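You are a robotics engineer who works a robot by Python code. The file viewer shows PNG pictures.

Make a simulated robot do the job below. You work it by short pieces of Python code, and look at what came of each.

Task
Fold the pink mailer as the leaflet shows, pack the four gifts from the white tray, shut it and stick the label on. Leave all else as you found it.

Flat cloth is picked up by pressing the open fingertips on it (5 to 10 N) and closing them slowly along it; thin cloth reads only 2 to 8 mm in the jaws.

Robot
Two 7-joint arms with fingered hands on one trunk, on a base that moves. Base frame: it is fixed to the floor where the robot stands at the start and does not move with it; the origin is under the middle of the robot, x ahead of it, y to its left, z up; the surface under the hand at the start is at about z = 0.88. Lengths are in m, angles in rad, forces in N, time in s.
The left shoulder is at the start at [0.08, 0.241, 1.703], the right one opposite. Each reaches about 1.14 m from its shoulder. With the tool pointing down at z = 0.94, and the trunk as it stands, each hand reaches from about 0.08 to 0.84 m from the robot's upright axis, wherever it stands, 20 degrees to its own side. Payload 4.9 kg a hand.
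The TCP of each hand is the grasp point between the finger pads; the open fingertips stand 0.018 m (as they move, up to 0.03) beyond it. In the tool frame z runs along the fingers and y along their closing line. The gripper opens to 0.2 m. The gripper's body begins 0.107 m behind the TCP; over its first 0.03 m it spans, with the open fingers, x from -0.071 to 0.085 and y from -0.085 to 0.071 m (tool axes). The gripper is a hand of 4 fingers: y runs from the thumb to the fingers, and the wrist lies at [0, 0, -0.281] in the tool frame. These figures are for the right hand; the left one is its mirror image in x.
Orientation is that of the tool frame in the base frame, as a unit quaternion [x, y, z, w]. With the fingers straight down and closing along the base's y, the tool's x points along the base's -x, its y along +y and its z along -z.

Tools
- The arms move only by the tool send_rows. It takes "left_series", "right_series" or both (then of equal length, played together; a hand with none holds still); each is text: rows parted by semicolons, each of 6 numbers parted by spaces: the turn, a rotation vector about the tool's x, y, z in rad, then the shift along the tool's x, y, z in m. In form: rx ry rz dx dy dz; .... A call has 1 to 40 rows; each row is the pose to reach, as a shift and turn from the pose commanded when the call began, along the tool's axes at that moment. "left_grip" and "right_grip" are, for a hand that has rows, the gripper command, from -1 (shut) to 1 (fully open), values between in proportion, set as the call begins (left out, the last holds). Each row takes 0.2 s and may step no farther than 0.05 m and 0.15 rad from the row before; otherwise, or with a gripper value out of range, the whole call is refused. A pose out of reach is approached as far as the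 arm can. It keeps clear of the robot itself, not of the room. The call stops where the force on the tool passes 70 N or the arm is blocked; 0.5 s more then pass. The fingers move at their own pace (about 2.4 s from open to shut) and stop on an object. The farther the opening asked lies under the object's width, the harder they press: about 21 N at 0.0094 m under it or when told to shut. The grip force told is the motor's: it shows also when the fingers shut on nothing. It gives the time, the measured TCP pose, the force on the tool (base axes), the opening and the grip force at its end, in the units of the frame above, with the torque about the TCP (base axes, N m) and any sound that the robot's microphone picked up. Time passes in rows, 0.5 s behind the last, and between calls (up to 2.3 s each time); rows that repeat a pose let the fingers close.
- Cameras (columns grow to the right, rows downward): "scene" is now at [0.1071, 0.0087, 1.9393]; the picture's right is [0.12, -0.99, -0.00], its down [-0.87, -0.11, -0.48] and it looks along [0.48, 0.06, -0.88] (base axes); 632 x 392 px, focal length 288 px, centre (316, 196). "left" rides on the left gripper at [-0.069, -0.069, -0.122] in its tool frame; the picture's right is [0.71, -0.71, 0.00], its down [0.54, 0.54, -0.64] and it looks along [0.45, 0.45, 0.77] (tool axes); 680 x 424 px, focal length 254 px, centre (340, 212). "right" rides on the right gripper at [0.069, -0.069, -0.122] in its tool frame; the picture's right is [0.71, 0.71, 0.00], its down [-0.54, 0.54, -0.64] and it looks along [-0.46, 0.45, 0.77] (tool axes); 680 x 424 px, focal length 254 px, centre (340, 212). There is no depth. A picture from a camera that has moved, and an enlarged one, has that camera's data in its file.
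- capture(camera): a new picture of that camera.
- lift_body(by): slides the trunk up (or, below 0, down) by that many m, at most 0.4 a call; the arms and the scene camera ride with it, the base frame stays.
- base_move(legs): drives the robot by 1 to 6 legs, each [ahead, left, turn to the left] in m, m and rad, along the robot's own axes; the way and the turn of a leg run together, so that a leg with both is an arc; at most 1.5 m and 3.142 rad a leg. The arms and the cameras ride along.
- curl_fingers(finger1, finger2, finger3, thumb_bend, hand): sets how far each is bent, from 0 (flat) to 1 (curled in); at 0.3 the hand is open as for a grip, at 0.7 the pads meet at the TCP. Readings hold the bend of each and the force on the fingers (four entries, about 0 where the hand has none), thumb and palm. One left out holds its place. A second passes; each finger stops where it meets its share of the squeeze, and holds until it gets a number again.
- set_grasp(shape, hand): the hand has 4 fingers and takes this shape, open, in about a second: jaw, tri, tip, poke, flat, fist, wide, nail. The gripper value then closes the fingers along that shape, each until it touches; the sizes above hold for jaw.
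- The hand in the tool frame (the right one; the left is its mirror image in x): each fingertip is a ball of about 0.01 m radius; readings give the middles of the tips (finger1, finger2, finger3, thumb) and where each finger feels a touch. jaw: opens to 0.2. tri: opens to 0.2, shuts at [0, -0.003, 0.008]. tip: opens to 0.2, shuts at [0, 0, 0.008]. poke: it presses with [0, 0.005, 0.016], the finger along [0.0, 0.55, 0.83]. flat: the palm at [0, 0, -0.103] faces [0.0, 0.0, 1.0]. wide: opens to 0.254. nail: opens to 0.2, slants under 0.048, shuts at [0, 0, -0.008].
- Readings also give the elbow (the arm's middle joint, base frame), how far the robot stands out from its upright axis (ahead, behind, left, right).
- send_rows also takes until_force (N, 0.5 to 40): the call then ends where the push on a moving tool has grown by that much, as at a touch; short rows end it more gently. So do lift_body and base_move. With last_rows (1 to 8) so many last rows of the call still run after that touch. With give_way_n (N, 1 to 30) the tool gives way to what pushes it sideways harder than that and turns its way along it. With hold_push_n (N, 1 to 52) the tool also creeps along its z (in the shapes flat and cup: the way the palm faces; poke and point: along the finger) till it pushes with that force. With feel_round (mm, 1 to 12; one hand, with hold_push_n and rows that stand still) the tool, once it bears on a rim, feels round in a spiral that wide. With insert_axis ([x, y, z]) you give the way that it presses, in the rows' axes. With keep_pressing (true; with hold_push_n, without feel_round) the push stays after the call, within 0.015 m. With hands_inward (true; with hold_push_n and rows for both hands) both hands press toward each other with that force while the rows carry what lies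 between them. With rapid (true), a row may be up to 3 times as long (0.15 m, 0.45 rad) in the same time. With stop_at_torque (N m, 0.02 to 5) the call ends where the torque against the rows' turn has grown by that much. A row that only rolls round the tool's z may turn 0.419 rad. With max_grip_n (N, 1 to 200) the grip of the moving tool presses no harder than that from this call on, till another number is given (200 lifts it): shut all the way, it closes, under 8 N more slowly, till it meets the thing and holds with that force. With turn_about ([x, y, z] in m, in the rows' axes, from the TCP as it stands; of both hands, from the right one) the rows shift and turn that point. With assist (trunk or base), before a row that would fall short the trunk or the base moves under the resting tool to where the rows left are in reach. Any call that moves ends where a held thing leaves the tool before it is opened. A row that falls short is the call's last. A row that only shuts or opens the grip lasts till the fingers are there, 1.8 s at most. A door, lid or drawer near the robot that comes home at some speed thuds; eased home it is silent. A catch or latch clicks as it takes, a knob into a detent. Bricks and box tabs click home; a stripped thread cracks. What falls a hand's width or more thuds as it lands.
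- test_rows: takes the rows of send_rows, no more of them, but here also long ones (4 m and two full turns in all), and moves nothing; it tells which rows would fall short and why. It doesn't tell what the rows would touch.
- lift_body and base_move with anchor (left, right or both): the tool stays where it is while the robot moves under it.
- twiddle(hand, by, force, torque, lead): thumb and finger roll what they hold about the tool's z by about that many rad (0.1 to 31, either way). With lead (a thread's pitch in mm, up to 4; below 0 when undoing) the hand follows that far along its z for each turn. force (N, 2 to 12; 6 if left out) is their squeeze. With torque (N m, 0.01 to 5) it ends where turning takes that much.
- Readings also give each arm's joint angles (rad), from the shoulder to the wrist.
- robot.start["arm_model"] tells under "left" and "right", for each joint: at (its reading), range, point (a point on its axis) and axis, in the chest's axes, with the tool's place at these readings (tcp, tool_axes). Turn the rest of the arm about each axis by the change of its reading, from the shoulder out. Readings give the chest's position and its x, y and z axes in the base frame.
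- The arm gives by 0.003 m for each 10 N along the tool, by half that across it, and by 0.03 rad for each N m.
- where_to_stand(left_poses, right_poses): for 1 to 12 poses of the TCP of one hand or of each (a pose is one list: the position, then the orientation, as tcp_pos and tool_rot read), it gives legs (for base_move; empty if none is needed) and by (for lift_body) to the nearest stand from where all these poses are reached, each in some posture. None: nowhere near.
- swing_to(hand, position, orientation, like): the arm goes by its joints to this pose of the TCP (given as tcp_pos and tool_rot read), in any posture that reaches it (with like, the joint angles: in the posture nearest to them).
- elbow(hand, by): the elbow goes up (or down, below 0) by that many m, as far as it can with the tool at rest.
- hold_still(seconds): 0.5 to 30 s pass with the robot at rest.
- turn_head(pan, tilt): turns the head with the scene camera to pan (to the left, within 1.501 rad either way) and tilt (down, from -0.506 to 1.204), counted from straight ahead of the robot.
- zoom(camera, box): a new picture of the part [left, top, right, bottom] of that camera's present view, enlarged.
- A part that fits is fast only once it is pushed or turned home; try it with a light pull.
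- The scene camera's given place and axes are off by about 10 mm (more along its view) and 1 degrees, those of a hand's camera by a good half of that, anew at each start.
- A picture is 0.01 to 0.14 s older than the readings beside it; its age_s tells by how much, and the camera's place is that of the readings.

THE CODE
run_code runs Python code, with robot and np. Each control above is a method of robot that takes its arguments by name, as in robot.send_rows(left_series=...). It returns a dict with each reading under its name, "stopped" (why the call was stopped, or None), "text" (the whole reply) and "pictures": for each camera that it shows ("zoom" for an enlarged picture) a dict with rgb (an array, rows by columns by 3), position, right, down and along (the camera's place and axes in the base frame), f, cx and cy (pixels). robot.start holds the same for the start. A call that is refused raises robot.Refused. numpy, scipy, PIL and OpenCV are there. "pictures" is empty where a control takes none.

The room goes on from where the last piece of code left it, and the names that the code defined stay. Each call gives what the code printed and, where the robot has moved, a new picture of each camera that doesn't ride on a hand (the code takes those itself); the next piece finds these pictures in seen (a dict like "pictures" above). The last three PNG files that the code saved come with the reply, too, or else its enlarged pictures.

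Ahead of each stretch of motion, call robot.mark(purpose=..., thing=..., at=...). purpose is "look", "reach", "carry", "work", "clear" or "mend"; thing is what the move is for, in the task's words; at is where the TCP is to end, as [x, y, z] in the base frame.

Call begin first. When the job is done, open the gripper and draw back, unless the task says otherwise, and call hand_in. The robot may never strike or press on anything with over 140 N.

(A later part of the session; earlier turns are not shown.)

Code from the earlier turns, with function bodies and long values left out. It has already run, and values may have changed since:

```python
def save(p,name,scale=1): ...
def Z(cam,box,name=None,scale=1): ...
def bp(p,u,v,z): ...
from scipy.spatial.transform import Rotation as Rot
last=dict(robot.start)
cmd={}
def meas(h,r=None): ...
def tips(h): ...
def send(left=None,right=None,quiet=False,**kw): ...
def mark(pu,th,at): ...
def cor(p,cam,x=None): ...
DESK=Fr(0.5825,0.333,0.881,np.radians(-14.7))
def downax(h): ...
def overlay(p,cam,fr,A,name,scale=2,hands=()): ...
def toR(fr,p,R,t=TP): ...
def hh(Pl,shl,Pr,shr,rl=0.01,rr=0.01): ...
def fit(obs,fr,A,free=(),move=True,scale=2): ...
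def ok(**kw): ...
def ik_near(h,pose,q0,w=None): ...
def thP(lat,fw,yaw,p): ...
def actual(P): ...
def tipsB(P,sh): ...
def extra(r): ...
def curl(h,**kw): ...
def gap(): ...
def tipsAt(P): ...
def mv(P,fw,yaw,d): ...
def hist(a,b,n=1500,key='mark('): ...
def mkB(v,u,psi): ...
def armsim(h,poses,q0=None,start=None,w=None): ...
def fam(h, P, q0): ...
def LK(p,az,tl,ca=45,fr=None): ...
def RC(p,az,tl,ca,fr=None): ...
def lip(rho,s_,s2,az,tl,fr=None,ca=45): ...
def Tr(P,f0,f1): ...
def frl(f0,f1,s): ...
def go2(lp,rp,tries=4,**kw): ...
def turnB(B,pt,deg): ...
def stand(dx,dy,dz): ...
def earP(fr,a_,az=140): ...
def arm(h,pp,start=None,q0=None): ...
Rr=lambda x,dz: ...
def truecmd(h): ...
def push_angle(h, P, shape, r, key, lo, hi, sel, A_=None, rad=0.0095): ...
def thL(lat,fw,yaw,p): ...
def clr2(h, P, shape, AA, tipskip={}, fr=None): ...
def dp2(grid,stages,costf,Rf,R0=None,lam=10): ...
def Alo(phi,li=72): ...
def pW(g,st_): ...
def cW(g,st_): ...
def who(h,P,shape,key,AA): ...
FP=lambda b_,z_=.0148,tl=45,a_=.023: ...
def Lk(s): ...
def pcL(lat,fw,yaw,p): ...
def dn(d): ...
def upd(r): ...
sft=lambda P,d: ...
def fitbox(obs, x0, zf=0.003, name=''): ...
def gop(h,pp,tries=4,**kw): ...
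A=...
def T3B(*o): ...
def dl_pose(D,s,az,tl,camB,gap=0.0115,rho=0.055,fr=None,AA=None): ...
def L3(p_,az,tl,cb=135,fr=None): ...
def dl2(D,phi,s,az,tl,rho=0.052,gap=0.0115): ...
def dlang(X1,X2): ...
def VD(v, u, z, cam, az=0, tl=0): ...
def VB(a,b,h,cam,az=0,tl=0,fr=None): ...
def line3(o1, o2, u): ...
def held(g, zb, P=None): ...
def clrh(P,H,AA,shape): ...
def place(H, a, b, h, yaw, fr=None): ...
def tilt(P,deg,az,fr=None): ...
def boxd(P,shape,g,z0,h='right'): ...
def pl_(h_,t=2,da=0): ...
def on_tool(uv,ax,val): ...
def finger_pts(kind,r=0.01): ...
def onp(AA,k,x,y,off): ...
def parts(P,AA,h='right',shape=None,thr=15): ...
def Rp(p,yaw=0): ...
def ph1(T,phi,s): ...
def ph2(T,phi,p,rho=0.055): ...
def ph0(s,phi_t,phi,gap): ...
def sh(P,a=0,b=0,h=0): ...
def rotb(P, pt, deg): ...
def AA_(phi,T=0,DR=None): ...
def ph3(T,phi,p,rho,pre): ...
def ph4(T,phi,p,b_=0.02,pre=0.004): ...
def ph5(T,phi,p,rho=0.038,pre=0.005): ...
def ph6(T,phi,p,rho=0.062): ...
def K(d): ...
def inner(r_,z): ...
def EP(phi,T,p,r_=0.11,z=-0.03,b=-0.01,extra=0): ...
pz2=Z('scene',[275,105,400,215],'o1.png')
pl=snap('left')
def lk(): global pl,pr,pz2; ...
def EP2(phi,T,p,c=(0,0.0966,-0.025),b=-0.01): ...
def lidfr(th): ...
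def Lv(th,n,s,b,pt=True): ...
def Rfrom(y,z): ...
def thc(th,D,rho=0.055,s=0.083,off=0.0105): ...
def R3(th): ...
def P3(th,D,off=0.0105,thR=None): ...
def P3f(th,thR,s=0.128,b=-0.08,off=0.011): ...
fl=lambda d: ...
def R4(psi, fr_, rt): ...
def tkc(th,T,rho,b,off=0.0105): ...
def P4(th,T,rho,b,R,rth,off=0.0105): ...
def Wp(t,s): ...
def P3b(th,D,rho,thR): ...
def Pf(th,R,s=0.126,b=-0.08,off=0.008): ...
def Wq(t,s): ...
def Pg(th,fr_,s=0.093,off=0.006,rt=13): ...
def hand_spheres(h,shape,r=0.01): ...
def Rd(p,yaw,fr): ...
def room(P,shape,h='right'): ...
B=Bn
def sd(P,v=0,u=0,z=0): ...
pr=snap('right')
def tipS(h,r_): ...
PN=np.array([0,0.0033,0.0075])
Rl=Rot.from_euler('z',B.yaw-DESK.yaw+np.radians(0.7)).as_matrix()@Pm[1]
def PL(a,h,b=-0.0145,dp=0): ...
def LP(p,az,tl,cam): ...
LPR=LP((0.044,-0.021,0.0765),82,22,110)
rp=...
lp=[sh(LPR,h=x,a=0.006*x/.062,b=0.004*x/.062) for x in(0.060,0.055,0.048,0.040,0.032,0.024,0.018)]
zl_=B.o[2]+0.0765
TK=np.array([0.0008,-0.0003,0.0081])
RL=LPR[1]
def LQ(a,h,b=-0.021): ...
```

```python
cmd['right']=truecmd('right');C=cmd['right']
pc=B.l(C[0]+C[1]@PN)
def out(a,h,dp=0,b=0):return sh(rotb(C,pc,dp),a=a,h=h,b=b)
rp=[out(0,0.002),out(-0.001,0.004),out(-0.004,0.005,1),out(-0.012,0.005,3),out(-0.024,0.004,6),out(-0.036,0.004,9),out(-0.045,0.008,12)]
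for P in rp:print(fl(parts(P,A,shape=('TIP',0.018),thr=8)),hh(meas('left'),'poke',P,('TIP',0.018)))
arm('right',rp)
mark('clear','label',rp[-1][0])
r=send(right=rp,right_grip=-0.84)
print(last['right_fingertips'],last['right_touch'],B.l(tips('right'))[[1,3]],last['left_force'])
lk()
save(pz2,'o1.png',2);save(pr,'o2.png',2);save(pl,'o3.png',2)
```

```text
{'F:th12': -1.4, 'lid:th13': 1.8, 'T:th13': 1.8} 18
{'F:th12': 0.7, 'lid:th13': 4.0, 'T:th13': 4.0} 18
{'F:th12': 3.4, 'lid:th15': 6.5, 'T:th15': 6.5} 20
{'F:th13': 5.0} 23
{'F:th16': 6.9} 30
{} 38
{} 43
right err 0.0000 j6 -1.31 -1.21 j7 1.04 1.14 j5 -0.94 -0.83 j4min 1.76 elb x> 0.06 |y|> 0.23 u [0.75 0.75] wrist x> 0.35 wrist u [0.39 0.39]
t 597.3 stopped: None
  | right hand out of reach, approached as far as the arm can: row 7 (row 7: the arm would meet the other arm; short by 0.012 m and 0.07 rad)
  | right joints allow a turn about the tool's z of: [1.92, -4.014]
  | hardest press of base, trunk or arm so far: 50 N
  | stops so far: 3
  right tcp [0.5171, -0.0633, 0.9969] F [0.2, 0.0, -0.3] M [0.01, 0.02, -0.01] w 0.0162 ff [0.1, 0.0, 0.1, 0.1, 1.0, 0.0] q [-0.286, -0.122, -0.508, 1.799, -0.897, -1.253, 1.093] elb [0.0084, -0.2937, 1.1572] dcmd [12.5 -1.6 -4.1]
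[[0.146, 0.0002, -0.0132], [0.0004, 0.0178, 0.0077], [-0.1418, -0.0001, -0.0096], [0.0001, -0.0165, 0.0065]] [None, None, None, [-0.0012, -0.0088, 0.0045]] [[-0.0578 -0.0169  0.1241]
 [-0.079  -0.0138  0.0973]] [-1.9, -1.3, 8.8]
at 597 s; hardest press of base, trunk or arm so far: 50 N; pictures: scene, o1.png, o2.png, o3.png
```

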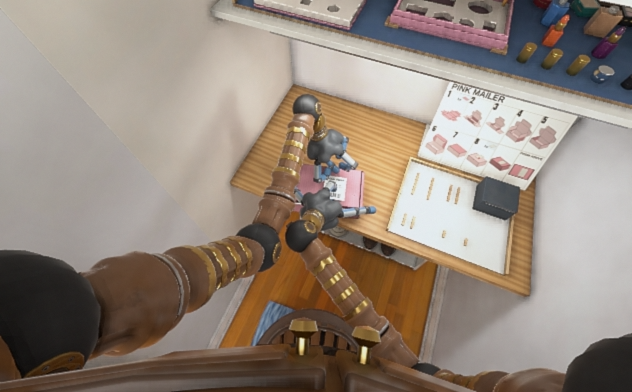

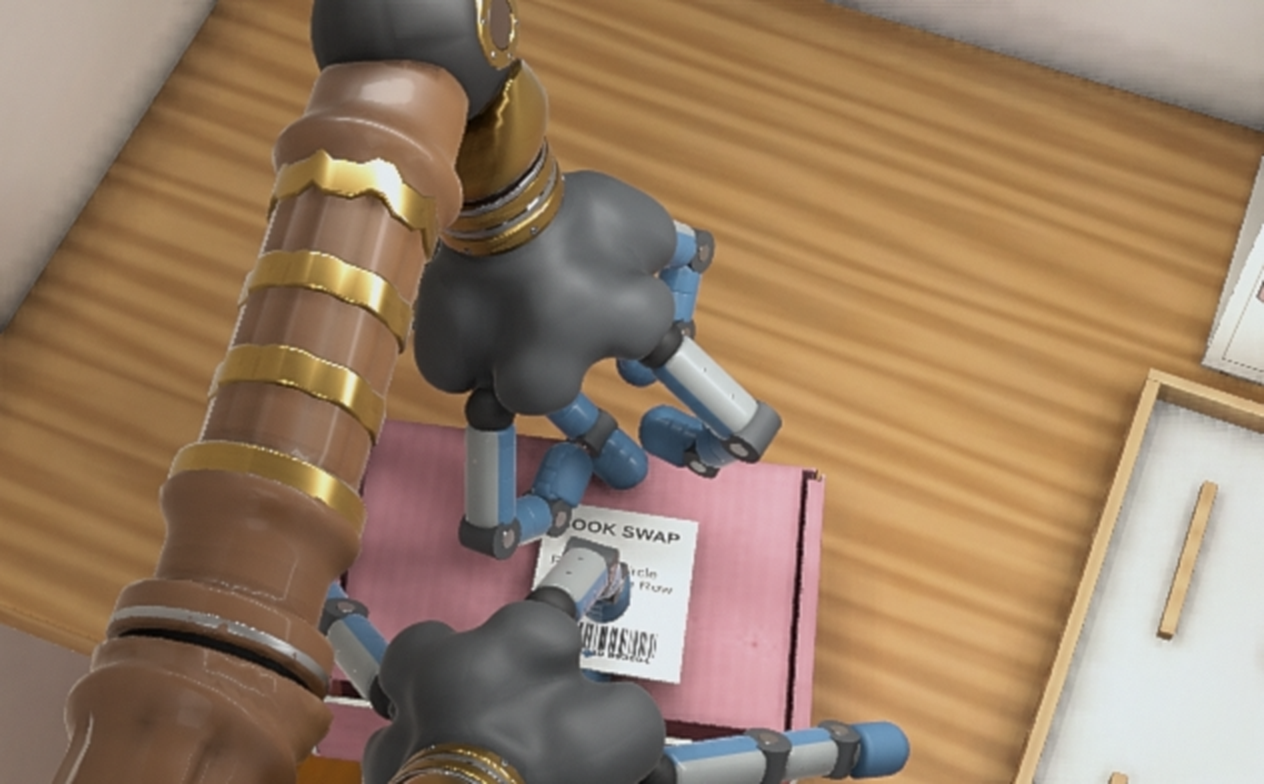

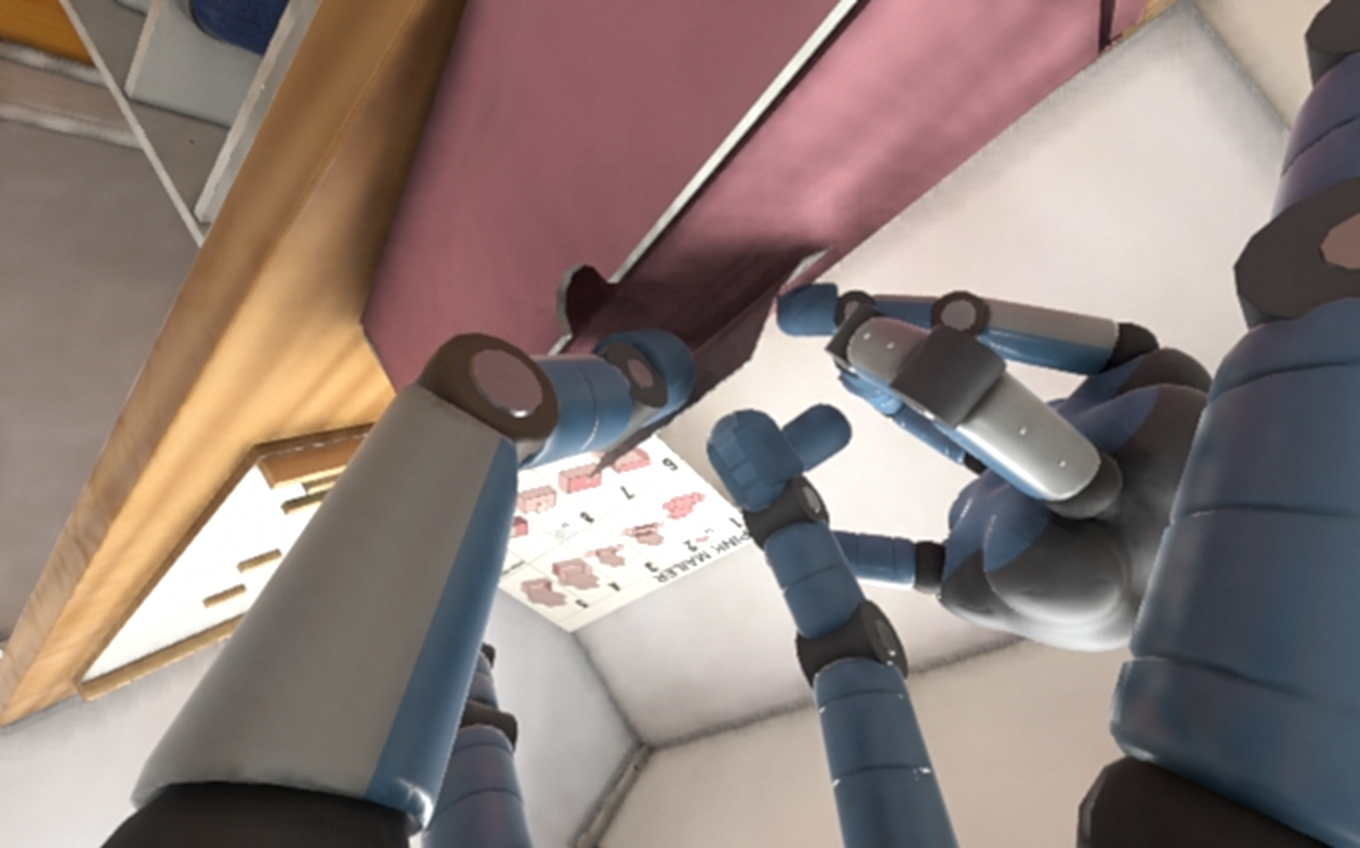

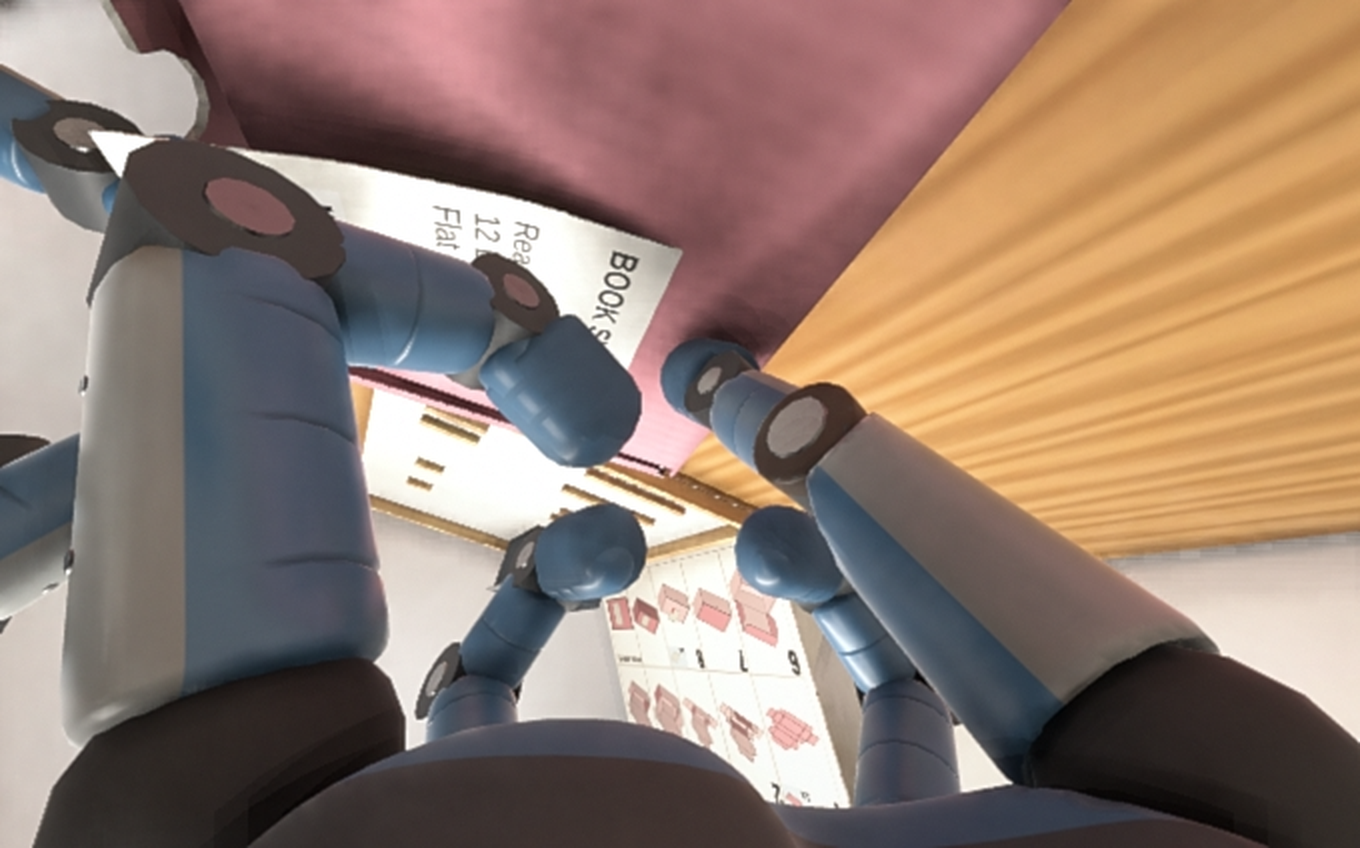

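```python
pzz=Z('scene',[300,160,375,220],'z1.png',2)
prz=Z('right',[270,100,440,260],'z2.png',2)
plz=Z('left',[30,0,420,250],'z3.png',2)
print(r['text'][:1500])
```

```text
time: 597.3
left_tcp_pos: [0.6338, -0.07, 0.9789]
left_tool_rot: [0.956, -0.222, 0.013, 0.194]
left_force: [-1.9, -1.3, 8.8]
left_still pressing with: 8
left_moment: [-0.05, 0.09, -0.02]
left_grip_width: 0.0
left_grip_force: 0.1
left_shape: poke
left_bend: [0.75, 0.75, 0.75, 0.82]
left_finger forces: [0.0, 0.0, 0.0, 0.1, 9.2, 0.1]
left_fingertips: [[-0.0342, 0.0, -0.0393], [0.0001, 0.0339, -0.0381], [0.0336, 0.0003, -0.0374], [-0.0001, 0.0004, 0.0077]]
left_touch: [-, -, -, [-0.0062, -0.0016, 0.0188]]
left_joint angles: [-0.431, 0.438, 0.314, 1.312, 0.264, -1.731, -1.843]
left_elbow: [0.2368, 0.0926, 1.2121]
right_tcp_pos: [0.5171, -0.0633, 0.9969]
right_tool_rot: [0.697, 0.559, 0.259, 0.369]
right_force: [0.2, 0.0, -0.3]
right_moment: [0.01, 0.02, -0.01]
right_grip_width: 0.0162
right_grip_force: 0.1
right_shape: tip
right_bend: [0.0, 0.67, 0.0, 0.67]
right_finger forces: [0.1, 0.0, 0.1, 0.1, 1.0, 0.0]
right_fingertips: [[0.146, 0.0002, -0.0132], [0.0004, 0.0178, 0.0077], [-0.1418, -0.0001, -0.0096], [0.0001, -0.0165, 0.0065]]
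right_touch: [-, -, -, [-0.0012, -0.0088, 0.0045]]
right_joint angles: [-0.286, -0.122, -0.508, 1.799, -0.897, -1.253, 1.093]
right_elbow: [0.0084, -0.2937, 1.1572]
right hand out of reach, approached as far as the arm can: row 7 (row 7: the arm would meet the other arm; short by 0.012 m and 0.07 rad)
right joints allow a turn about the tool's z of: [1.92, -4.014]
trunk travel left (down, up): [-0.621, 0.219]
robot x, y, heading: [-0.0531, -0.0685, 0.0
at 597 s; hardest press of base, trunk or arm so far: 50 N; pictures: z1.png, z2.png, z3.png
```

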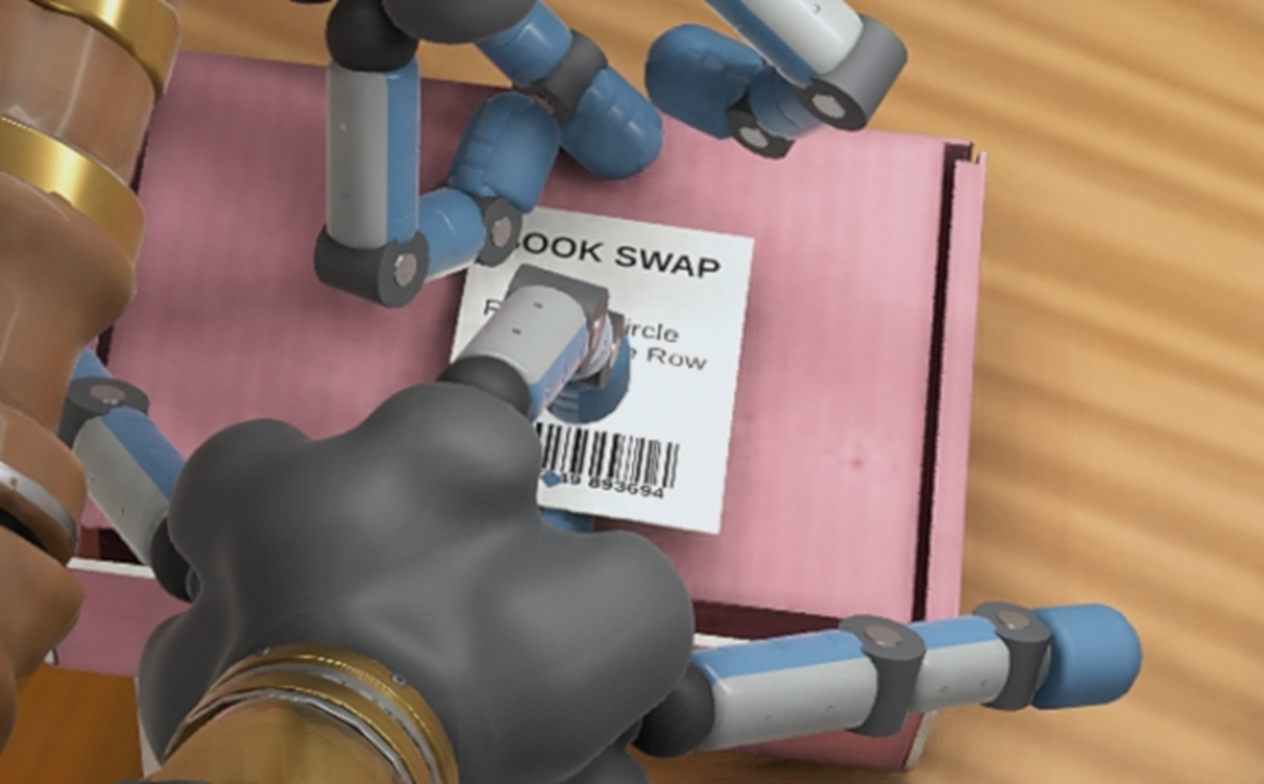

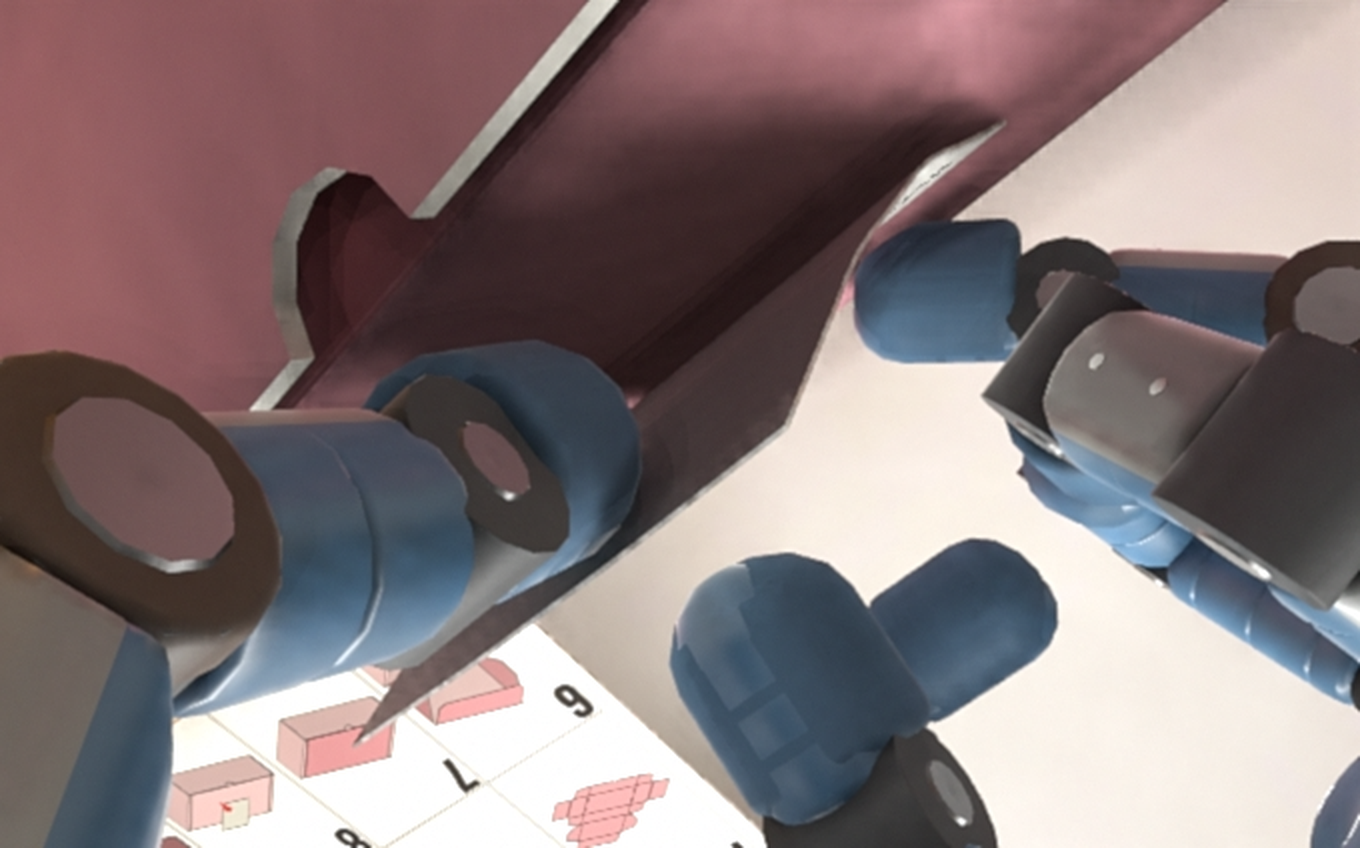

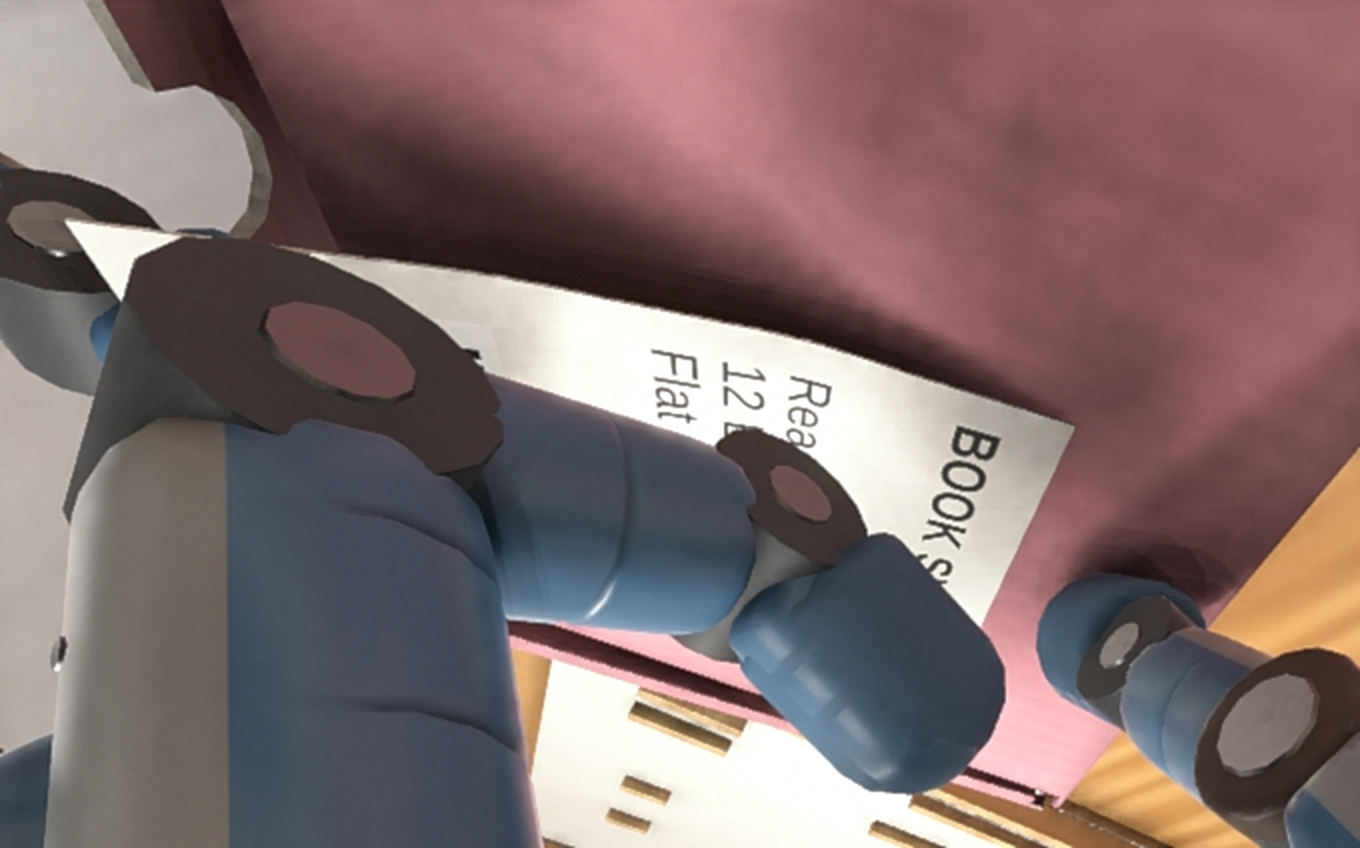

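```python
obs=[(pzz,'scene',K({'lid0':(946,142),'lid1':(911,616),'base0':(905,768),'lid3':(180,52)})),(plz,'left',K({'lid0':(1045,793)}))]
B2,_=fit(obs,B,A)
print(B.l(B2.o),np.degrees(B2.yaw-B.yaw),'front-left corner',DESK.l(B2.w(-0.076,0.12,0)))
Bold=B;B=B2;ea=B.w(1,0,0)-B.w(0,0,0);eb=B.w(0,1,0)-B.w(0,0,0);RB=np.c_[ea,eb,[0,0,1.]]
print('FL',T3B((plz,'left',1075,427),(prz,'right',1003,122)),'NL',T3B((plz,'left',66,221),(prz,'right',786,428)),'NR',T3B((pzz,'scene',720,533),(prz,'right',354,744)))
print('FR',B.l(bp(cor(pzz,'scene'),754/2,238/2,B.o[2]+0.0765)))
print(B.l(tips('left'))[3],B.l(tips('right'))[[1,3]])
overlay(pz2,'scene',B,A,'o1.png')
```

```text
fit [ 0.0877 -0.3751  0.0015] yaw 14.1 {} rms 2.59
[-0.0196 -0.0017  0.    ] 0.49830172259034944 front-left corner [-0.0152 -0.2772  0.0015]
FL (array([0.0434, 0.0173, 0.0765]), array([0.0003, 0.0003])) NL (array([-0.0669,  0.0202,  0.1077]), array([0.0002, 0.0002])) NR (array([-0.0679, -0.0563,  0.1076]), array([0.0007, 0.0007]))
FR [ 0.0419 -0.058   0.0765]
[ 0.0612 -0.0204  0.0894] [[-0.0384 -0.0148  0.1241]
 [-0.0596 -0.0115  0.0973]]
at 597 s; hardest press of base, trunk or arm so far: 50 N; pictures: o1.png
```

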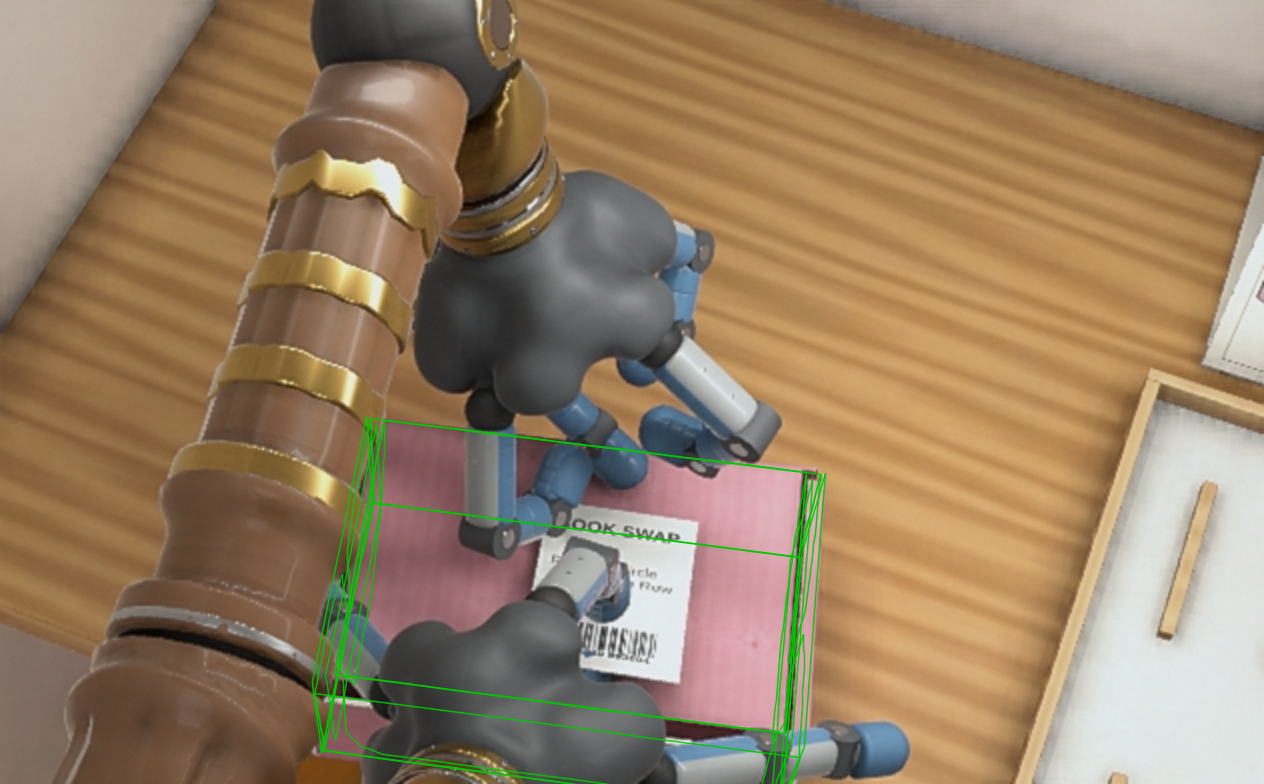

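```python
cmd['right']=truecmd('right');C=cmd['right'];pc=B.l(C[0]+C[1]@PN);print(pc)
Rl=Rot.from_euler('z',B.yaw-Bold.yaw+np.radians(0.7)).as_matrix()@Rl
pitch=lambda P:np.degrees(np.arcsin(-P[1][2,2]));print(pitch(C),pitch(PL(0,0)))
rp=[PL(a_,h_,b=-0.0135,dp=d_) for a_,h_,d_ in((-0.047,0.118,10),(-0.044,0.130,6.5),(-0.040,0.143,3),(-0.036,0.154,0.5),(-0.035,0.159,0))]
print(ok(right=rp),[hh(meas('left'),'poke',P,('TIP',0.01)) for P in rp])
```

```text
[-0.0486 -0.0123  0.1112]
36.45119083567465 23.623490339641197
every row is in reach [38, 35, 32, 31, 27]
at 597 s; hardest press of base, trunk or arm so far: 50 N; pictures: scene
```

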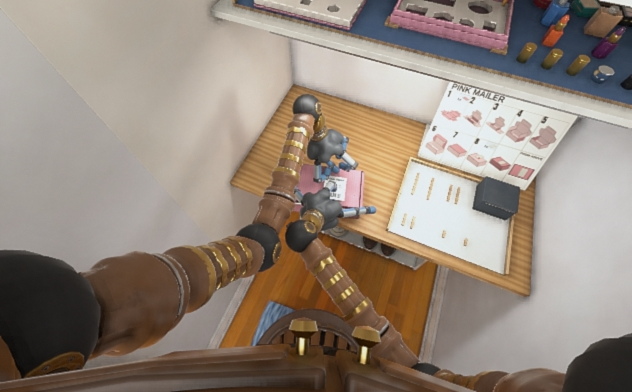

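```python
mark('mend','label',rp[-1][0])
r=send(right=[C],right_grip=-1,max_grip_n=6)
print(last['right_fingertips'],last['right_touch'])
if min(last['right_finger forces'][1],last['right_finger forces'][4])>1.5:
    r=gop('right',rp)
print(last['right_fingertips'],last['right_touch'],B.l(meas('right')[0]+meas('right')[1]@PN))
lk()
save(pz2,'o1.png',2);save(pr,'o2.png',2);save(pl,'o3.png',2)
```

```text
t 599.1 stopped: None
  | right joints allow a turn about the tool's z of: [1.92, -4.014]
  | hardest press of base, trunk or arm so far: 50 N
  | stops so far: 3
  right tcp [0.5169, -0.0634, 0.9965] F [0.4, 0.6, 0.1] M [0.01, 0.0, 0.03] w 0.0085 ff [0.0, 1.8, 0.1, 0.0, 1.4, 0.0] q [-0.286, -0.124, -0.508, 1.799, -0.899, -1.251, 1.094] elb [0.0084, -0.2937, 1.1572] dcmd [ 1.2 -1.6  1. ]
[[0.1256, 0.0007, 0.0006], [0.0001, 0.0044, 0.0037], [-0.1256, 0.0003, 0.0011], [-0.0006, -0.0127, 0.0055]] [None, [0.0001, -0.0038, 0.0045], None, [-0.0002, -0.0043, 0.0048]]
[[0.1256, 0.0007, 0.0006], [0.0001, 0.0044, 0.0037], [-0.1256, 0.0003, 0.0011], [-0.0006, -0.0127, 0.0055]] [None, [0.0001, -0.0038, 0.0045], None, [-0.0002, -0.0043, 0.0048]] [-0.0474 -0.0139  0.1122]
at 599 s; hardest press of base, trunk or arm so far: 50 N; pictures: scene, o1.png, o2.png, o3.png
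```

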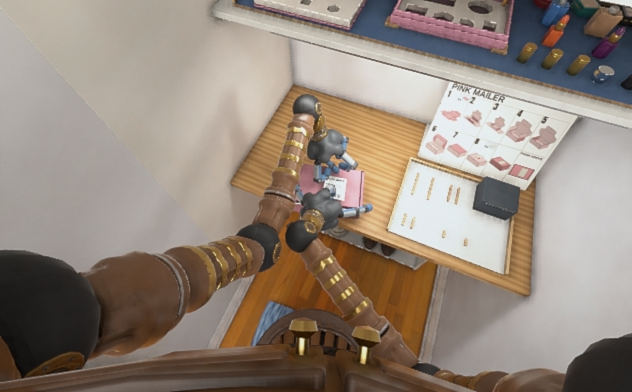

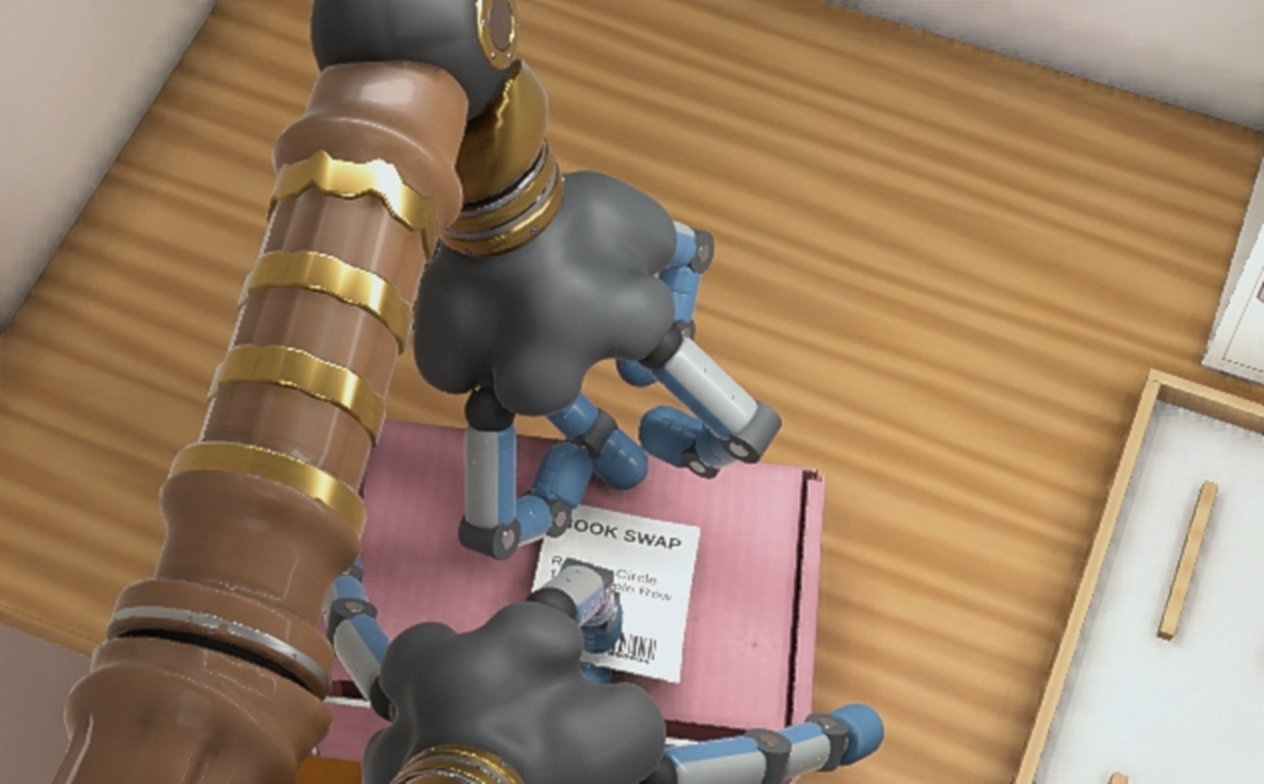

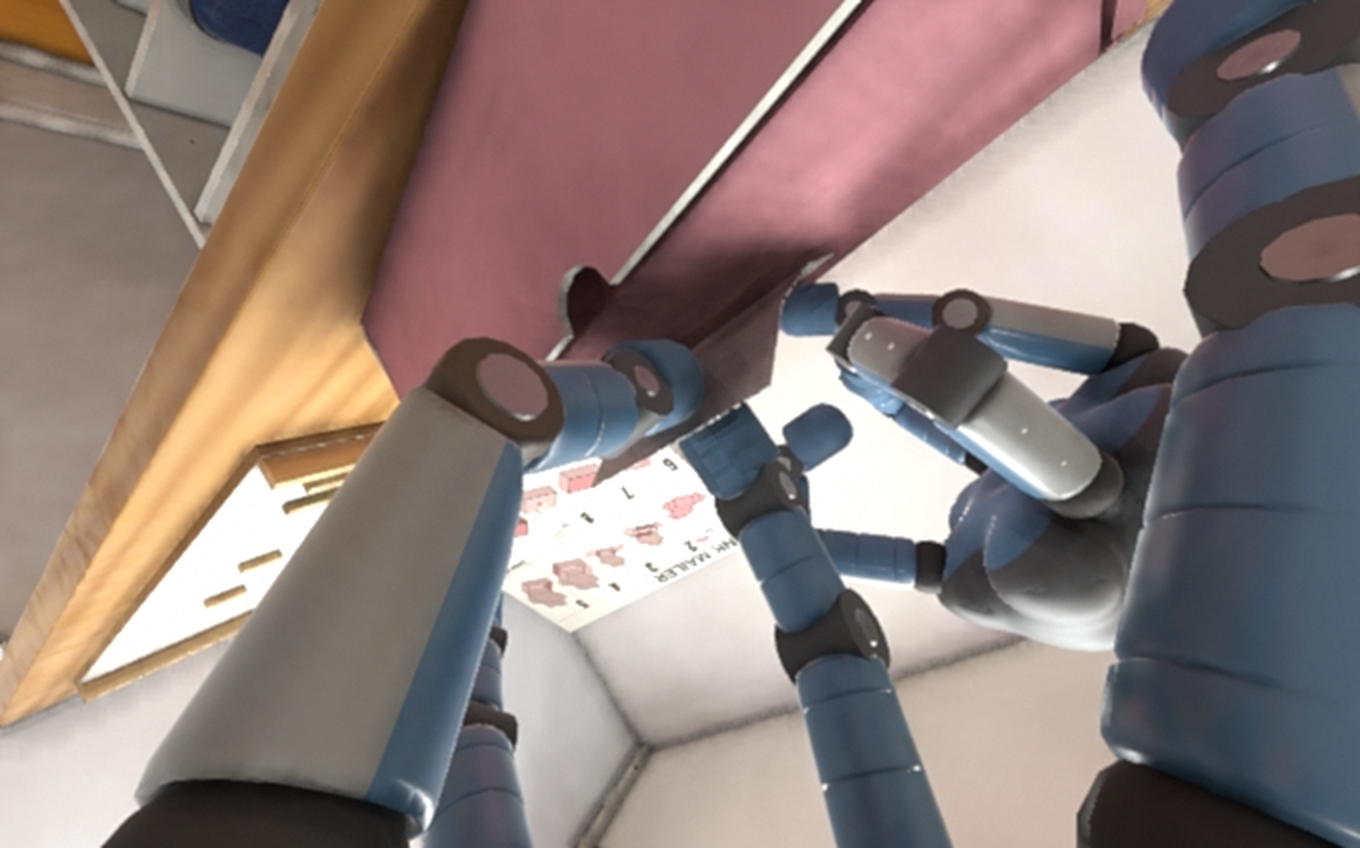

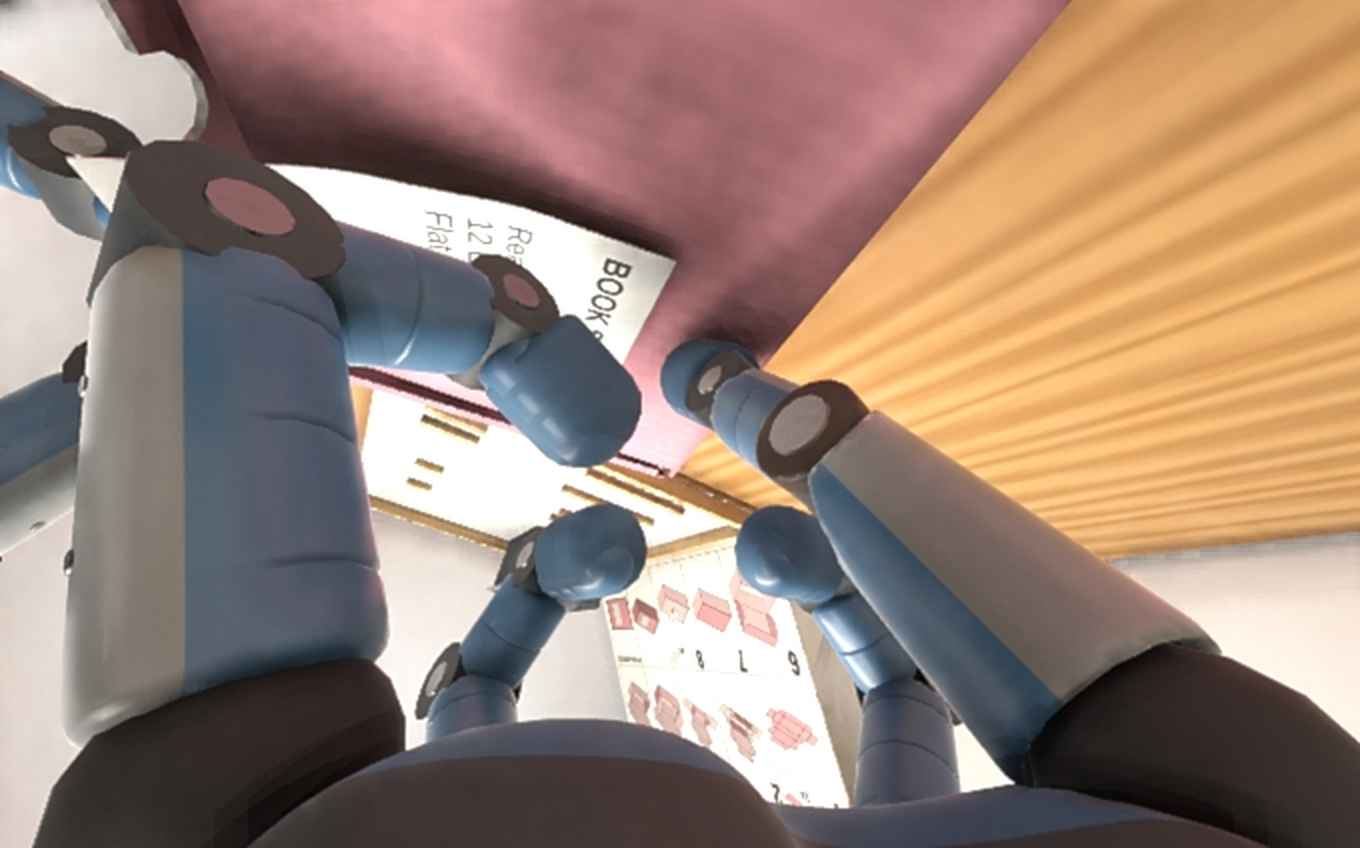

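```python
PN=np.array([0,-0.004,0.0047]);print(B.l(C[0]+C[1]@PN))
rp=[PL(a_,h_,b=-0.0135,dp=d_) for a_,h_,d_ in((-0.054,0.112,11.5),(-0.051,0.122,8),(-0.047,0.134,4.5),(-0.043,0.144,1.5),(-0.041,0.149,0))]
print(ok(right=rp),[hh(meas('left'),'poke',P,('TIP',0.01)) for P in rp])
r=gop('right',rp)
print(last['right_fingertips'],last['right_touch'],B.l(meas('right')[0]+meas('right')[1]@PN))
lk()
save(pz2,'o1.png',2);save(pr,'o2.png',2);save(pl,'o3.png',2)
```

```text
[-0.0551 -0.011   0.107 ]
every row is in reach [38, 34, 32, 30, 29]
t 600.4 stopped: None
  | right joints allow a turn about the tool's z of: [1.222, -4.189]
  | hardest press of base, trunk or arm so far: 50 N
  | stops so far: 3
  left tcp [0.6339, -0.07, 0.9788] F [-1.4, -1.0, 7.9] M [-0.07, 0.08, 0.03] w 0.0 ff [0.1, 0.0, 0.0, 0.0, 8.2, 0.0] q [-0.431, 0.436, 0.314, 1.312, 0.264, -1.73, -1.843] elb [0.2391, 0.0899, 1.214] dcmd [-0.8 -0.5  2. ]
  right tcp [0.5288, -0.0645, 1.0385] F [0.4, 0.4, -0.1] M [-0.01, 0.0, -0.01] w 0.0085 ff [0.0, 1.7, 0.0, 0.0, 1.4, 0.1] q [-0.304, -0.171, -0.496, 1.806, -1.143, -1.114, 1.25] elb [-0.0155, -0.303, 1.1582] dcmd [0.4 0.  1.5]
[[0.1147, -0.0004, 0.0081], [0.0001, 0.0044, 0.0037], [-0.116, -0.0004, 0.0062], [-0.0006, -0.0127, 0.0055]] [None, [0.0005, -0.0039, 0.0054], None, [0.0, -0.0045, 0.0054]] [-0.0406 -0.0135  0.1504]
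at 600 s; hardest press of base, trunk or arm so far: 50 N; pictures: scene, o1.png, o2.png, o3.png
```

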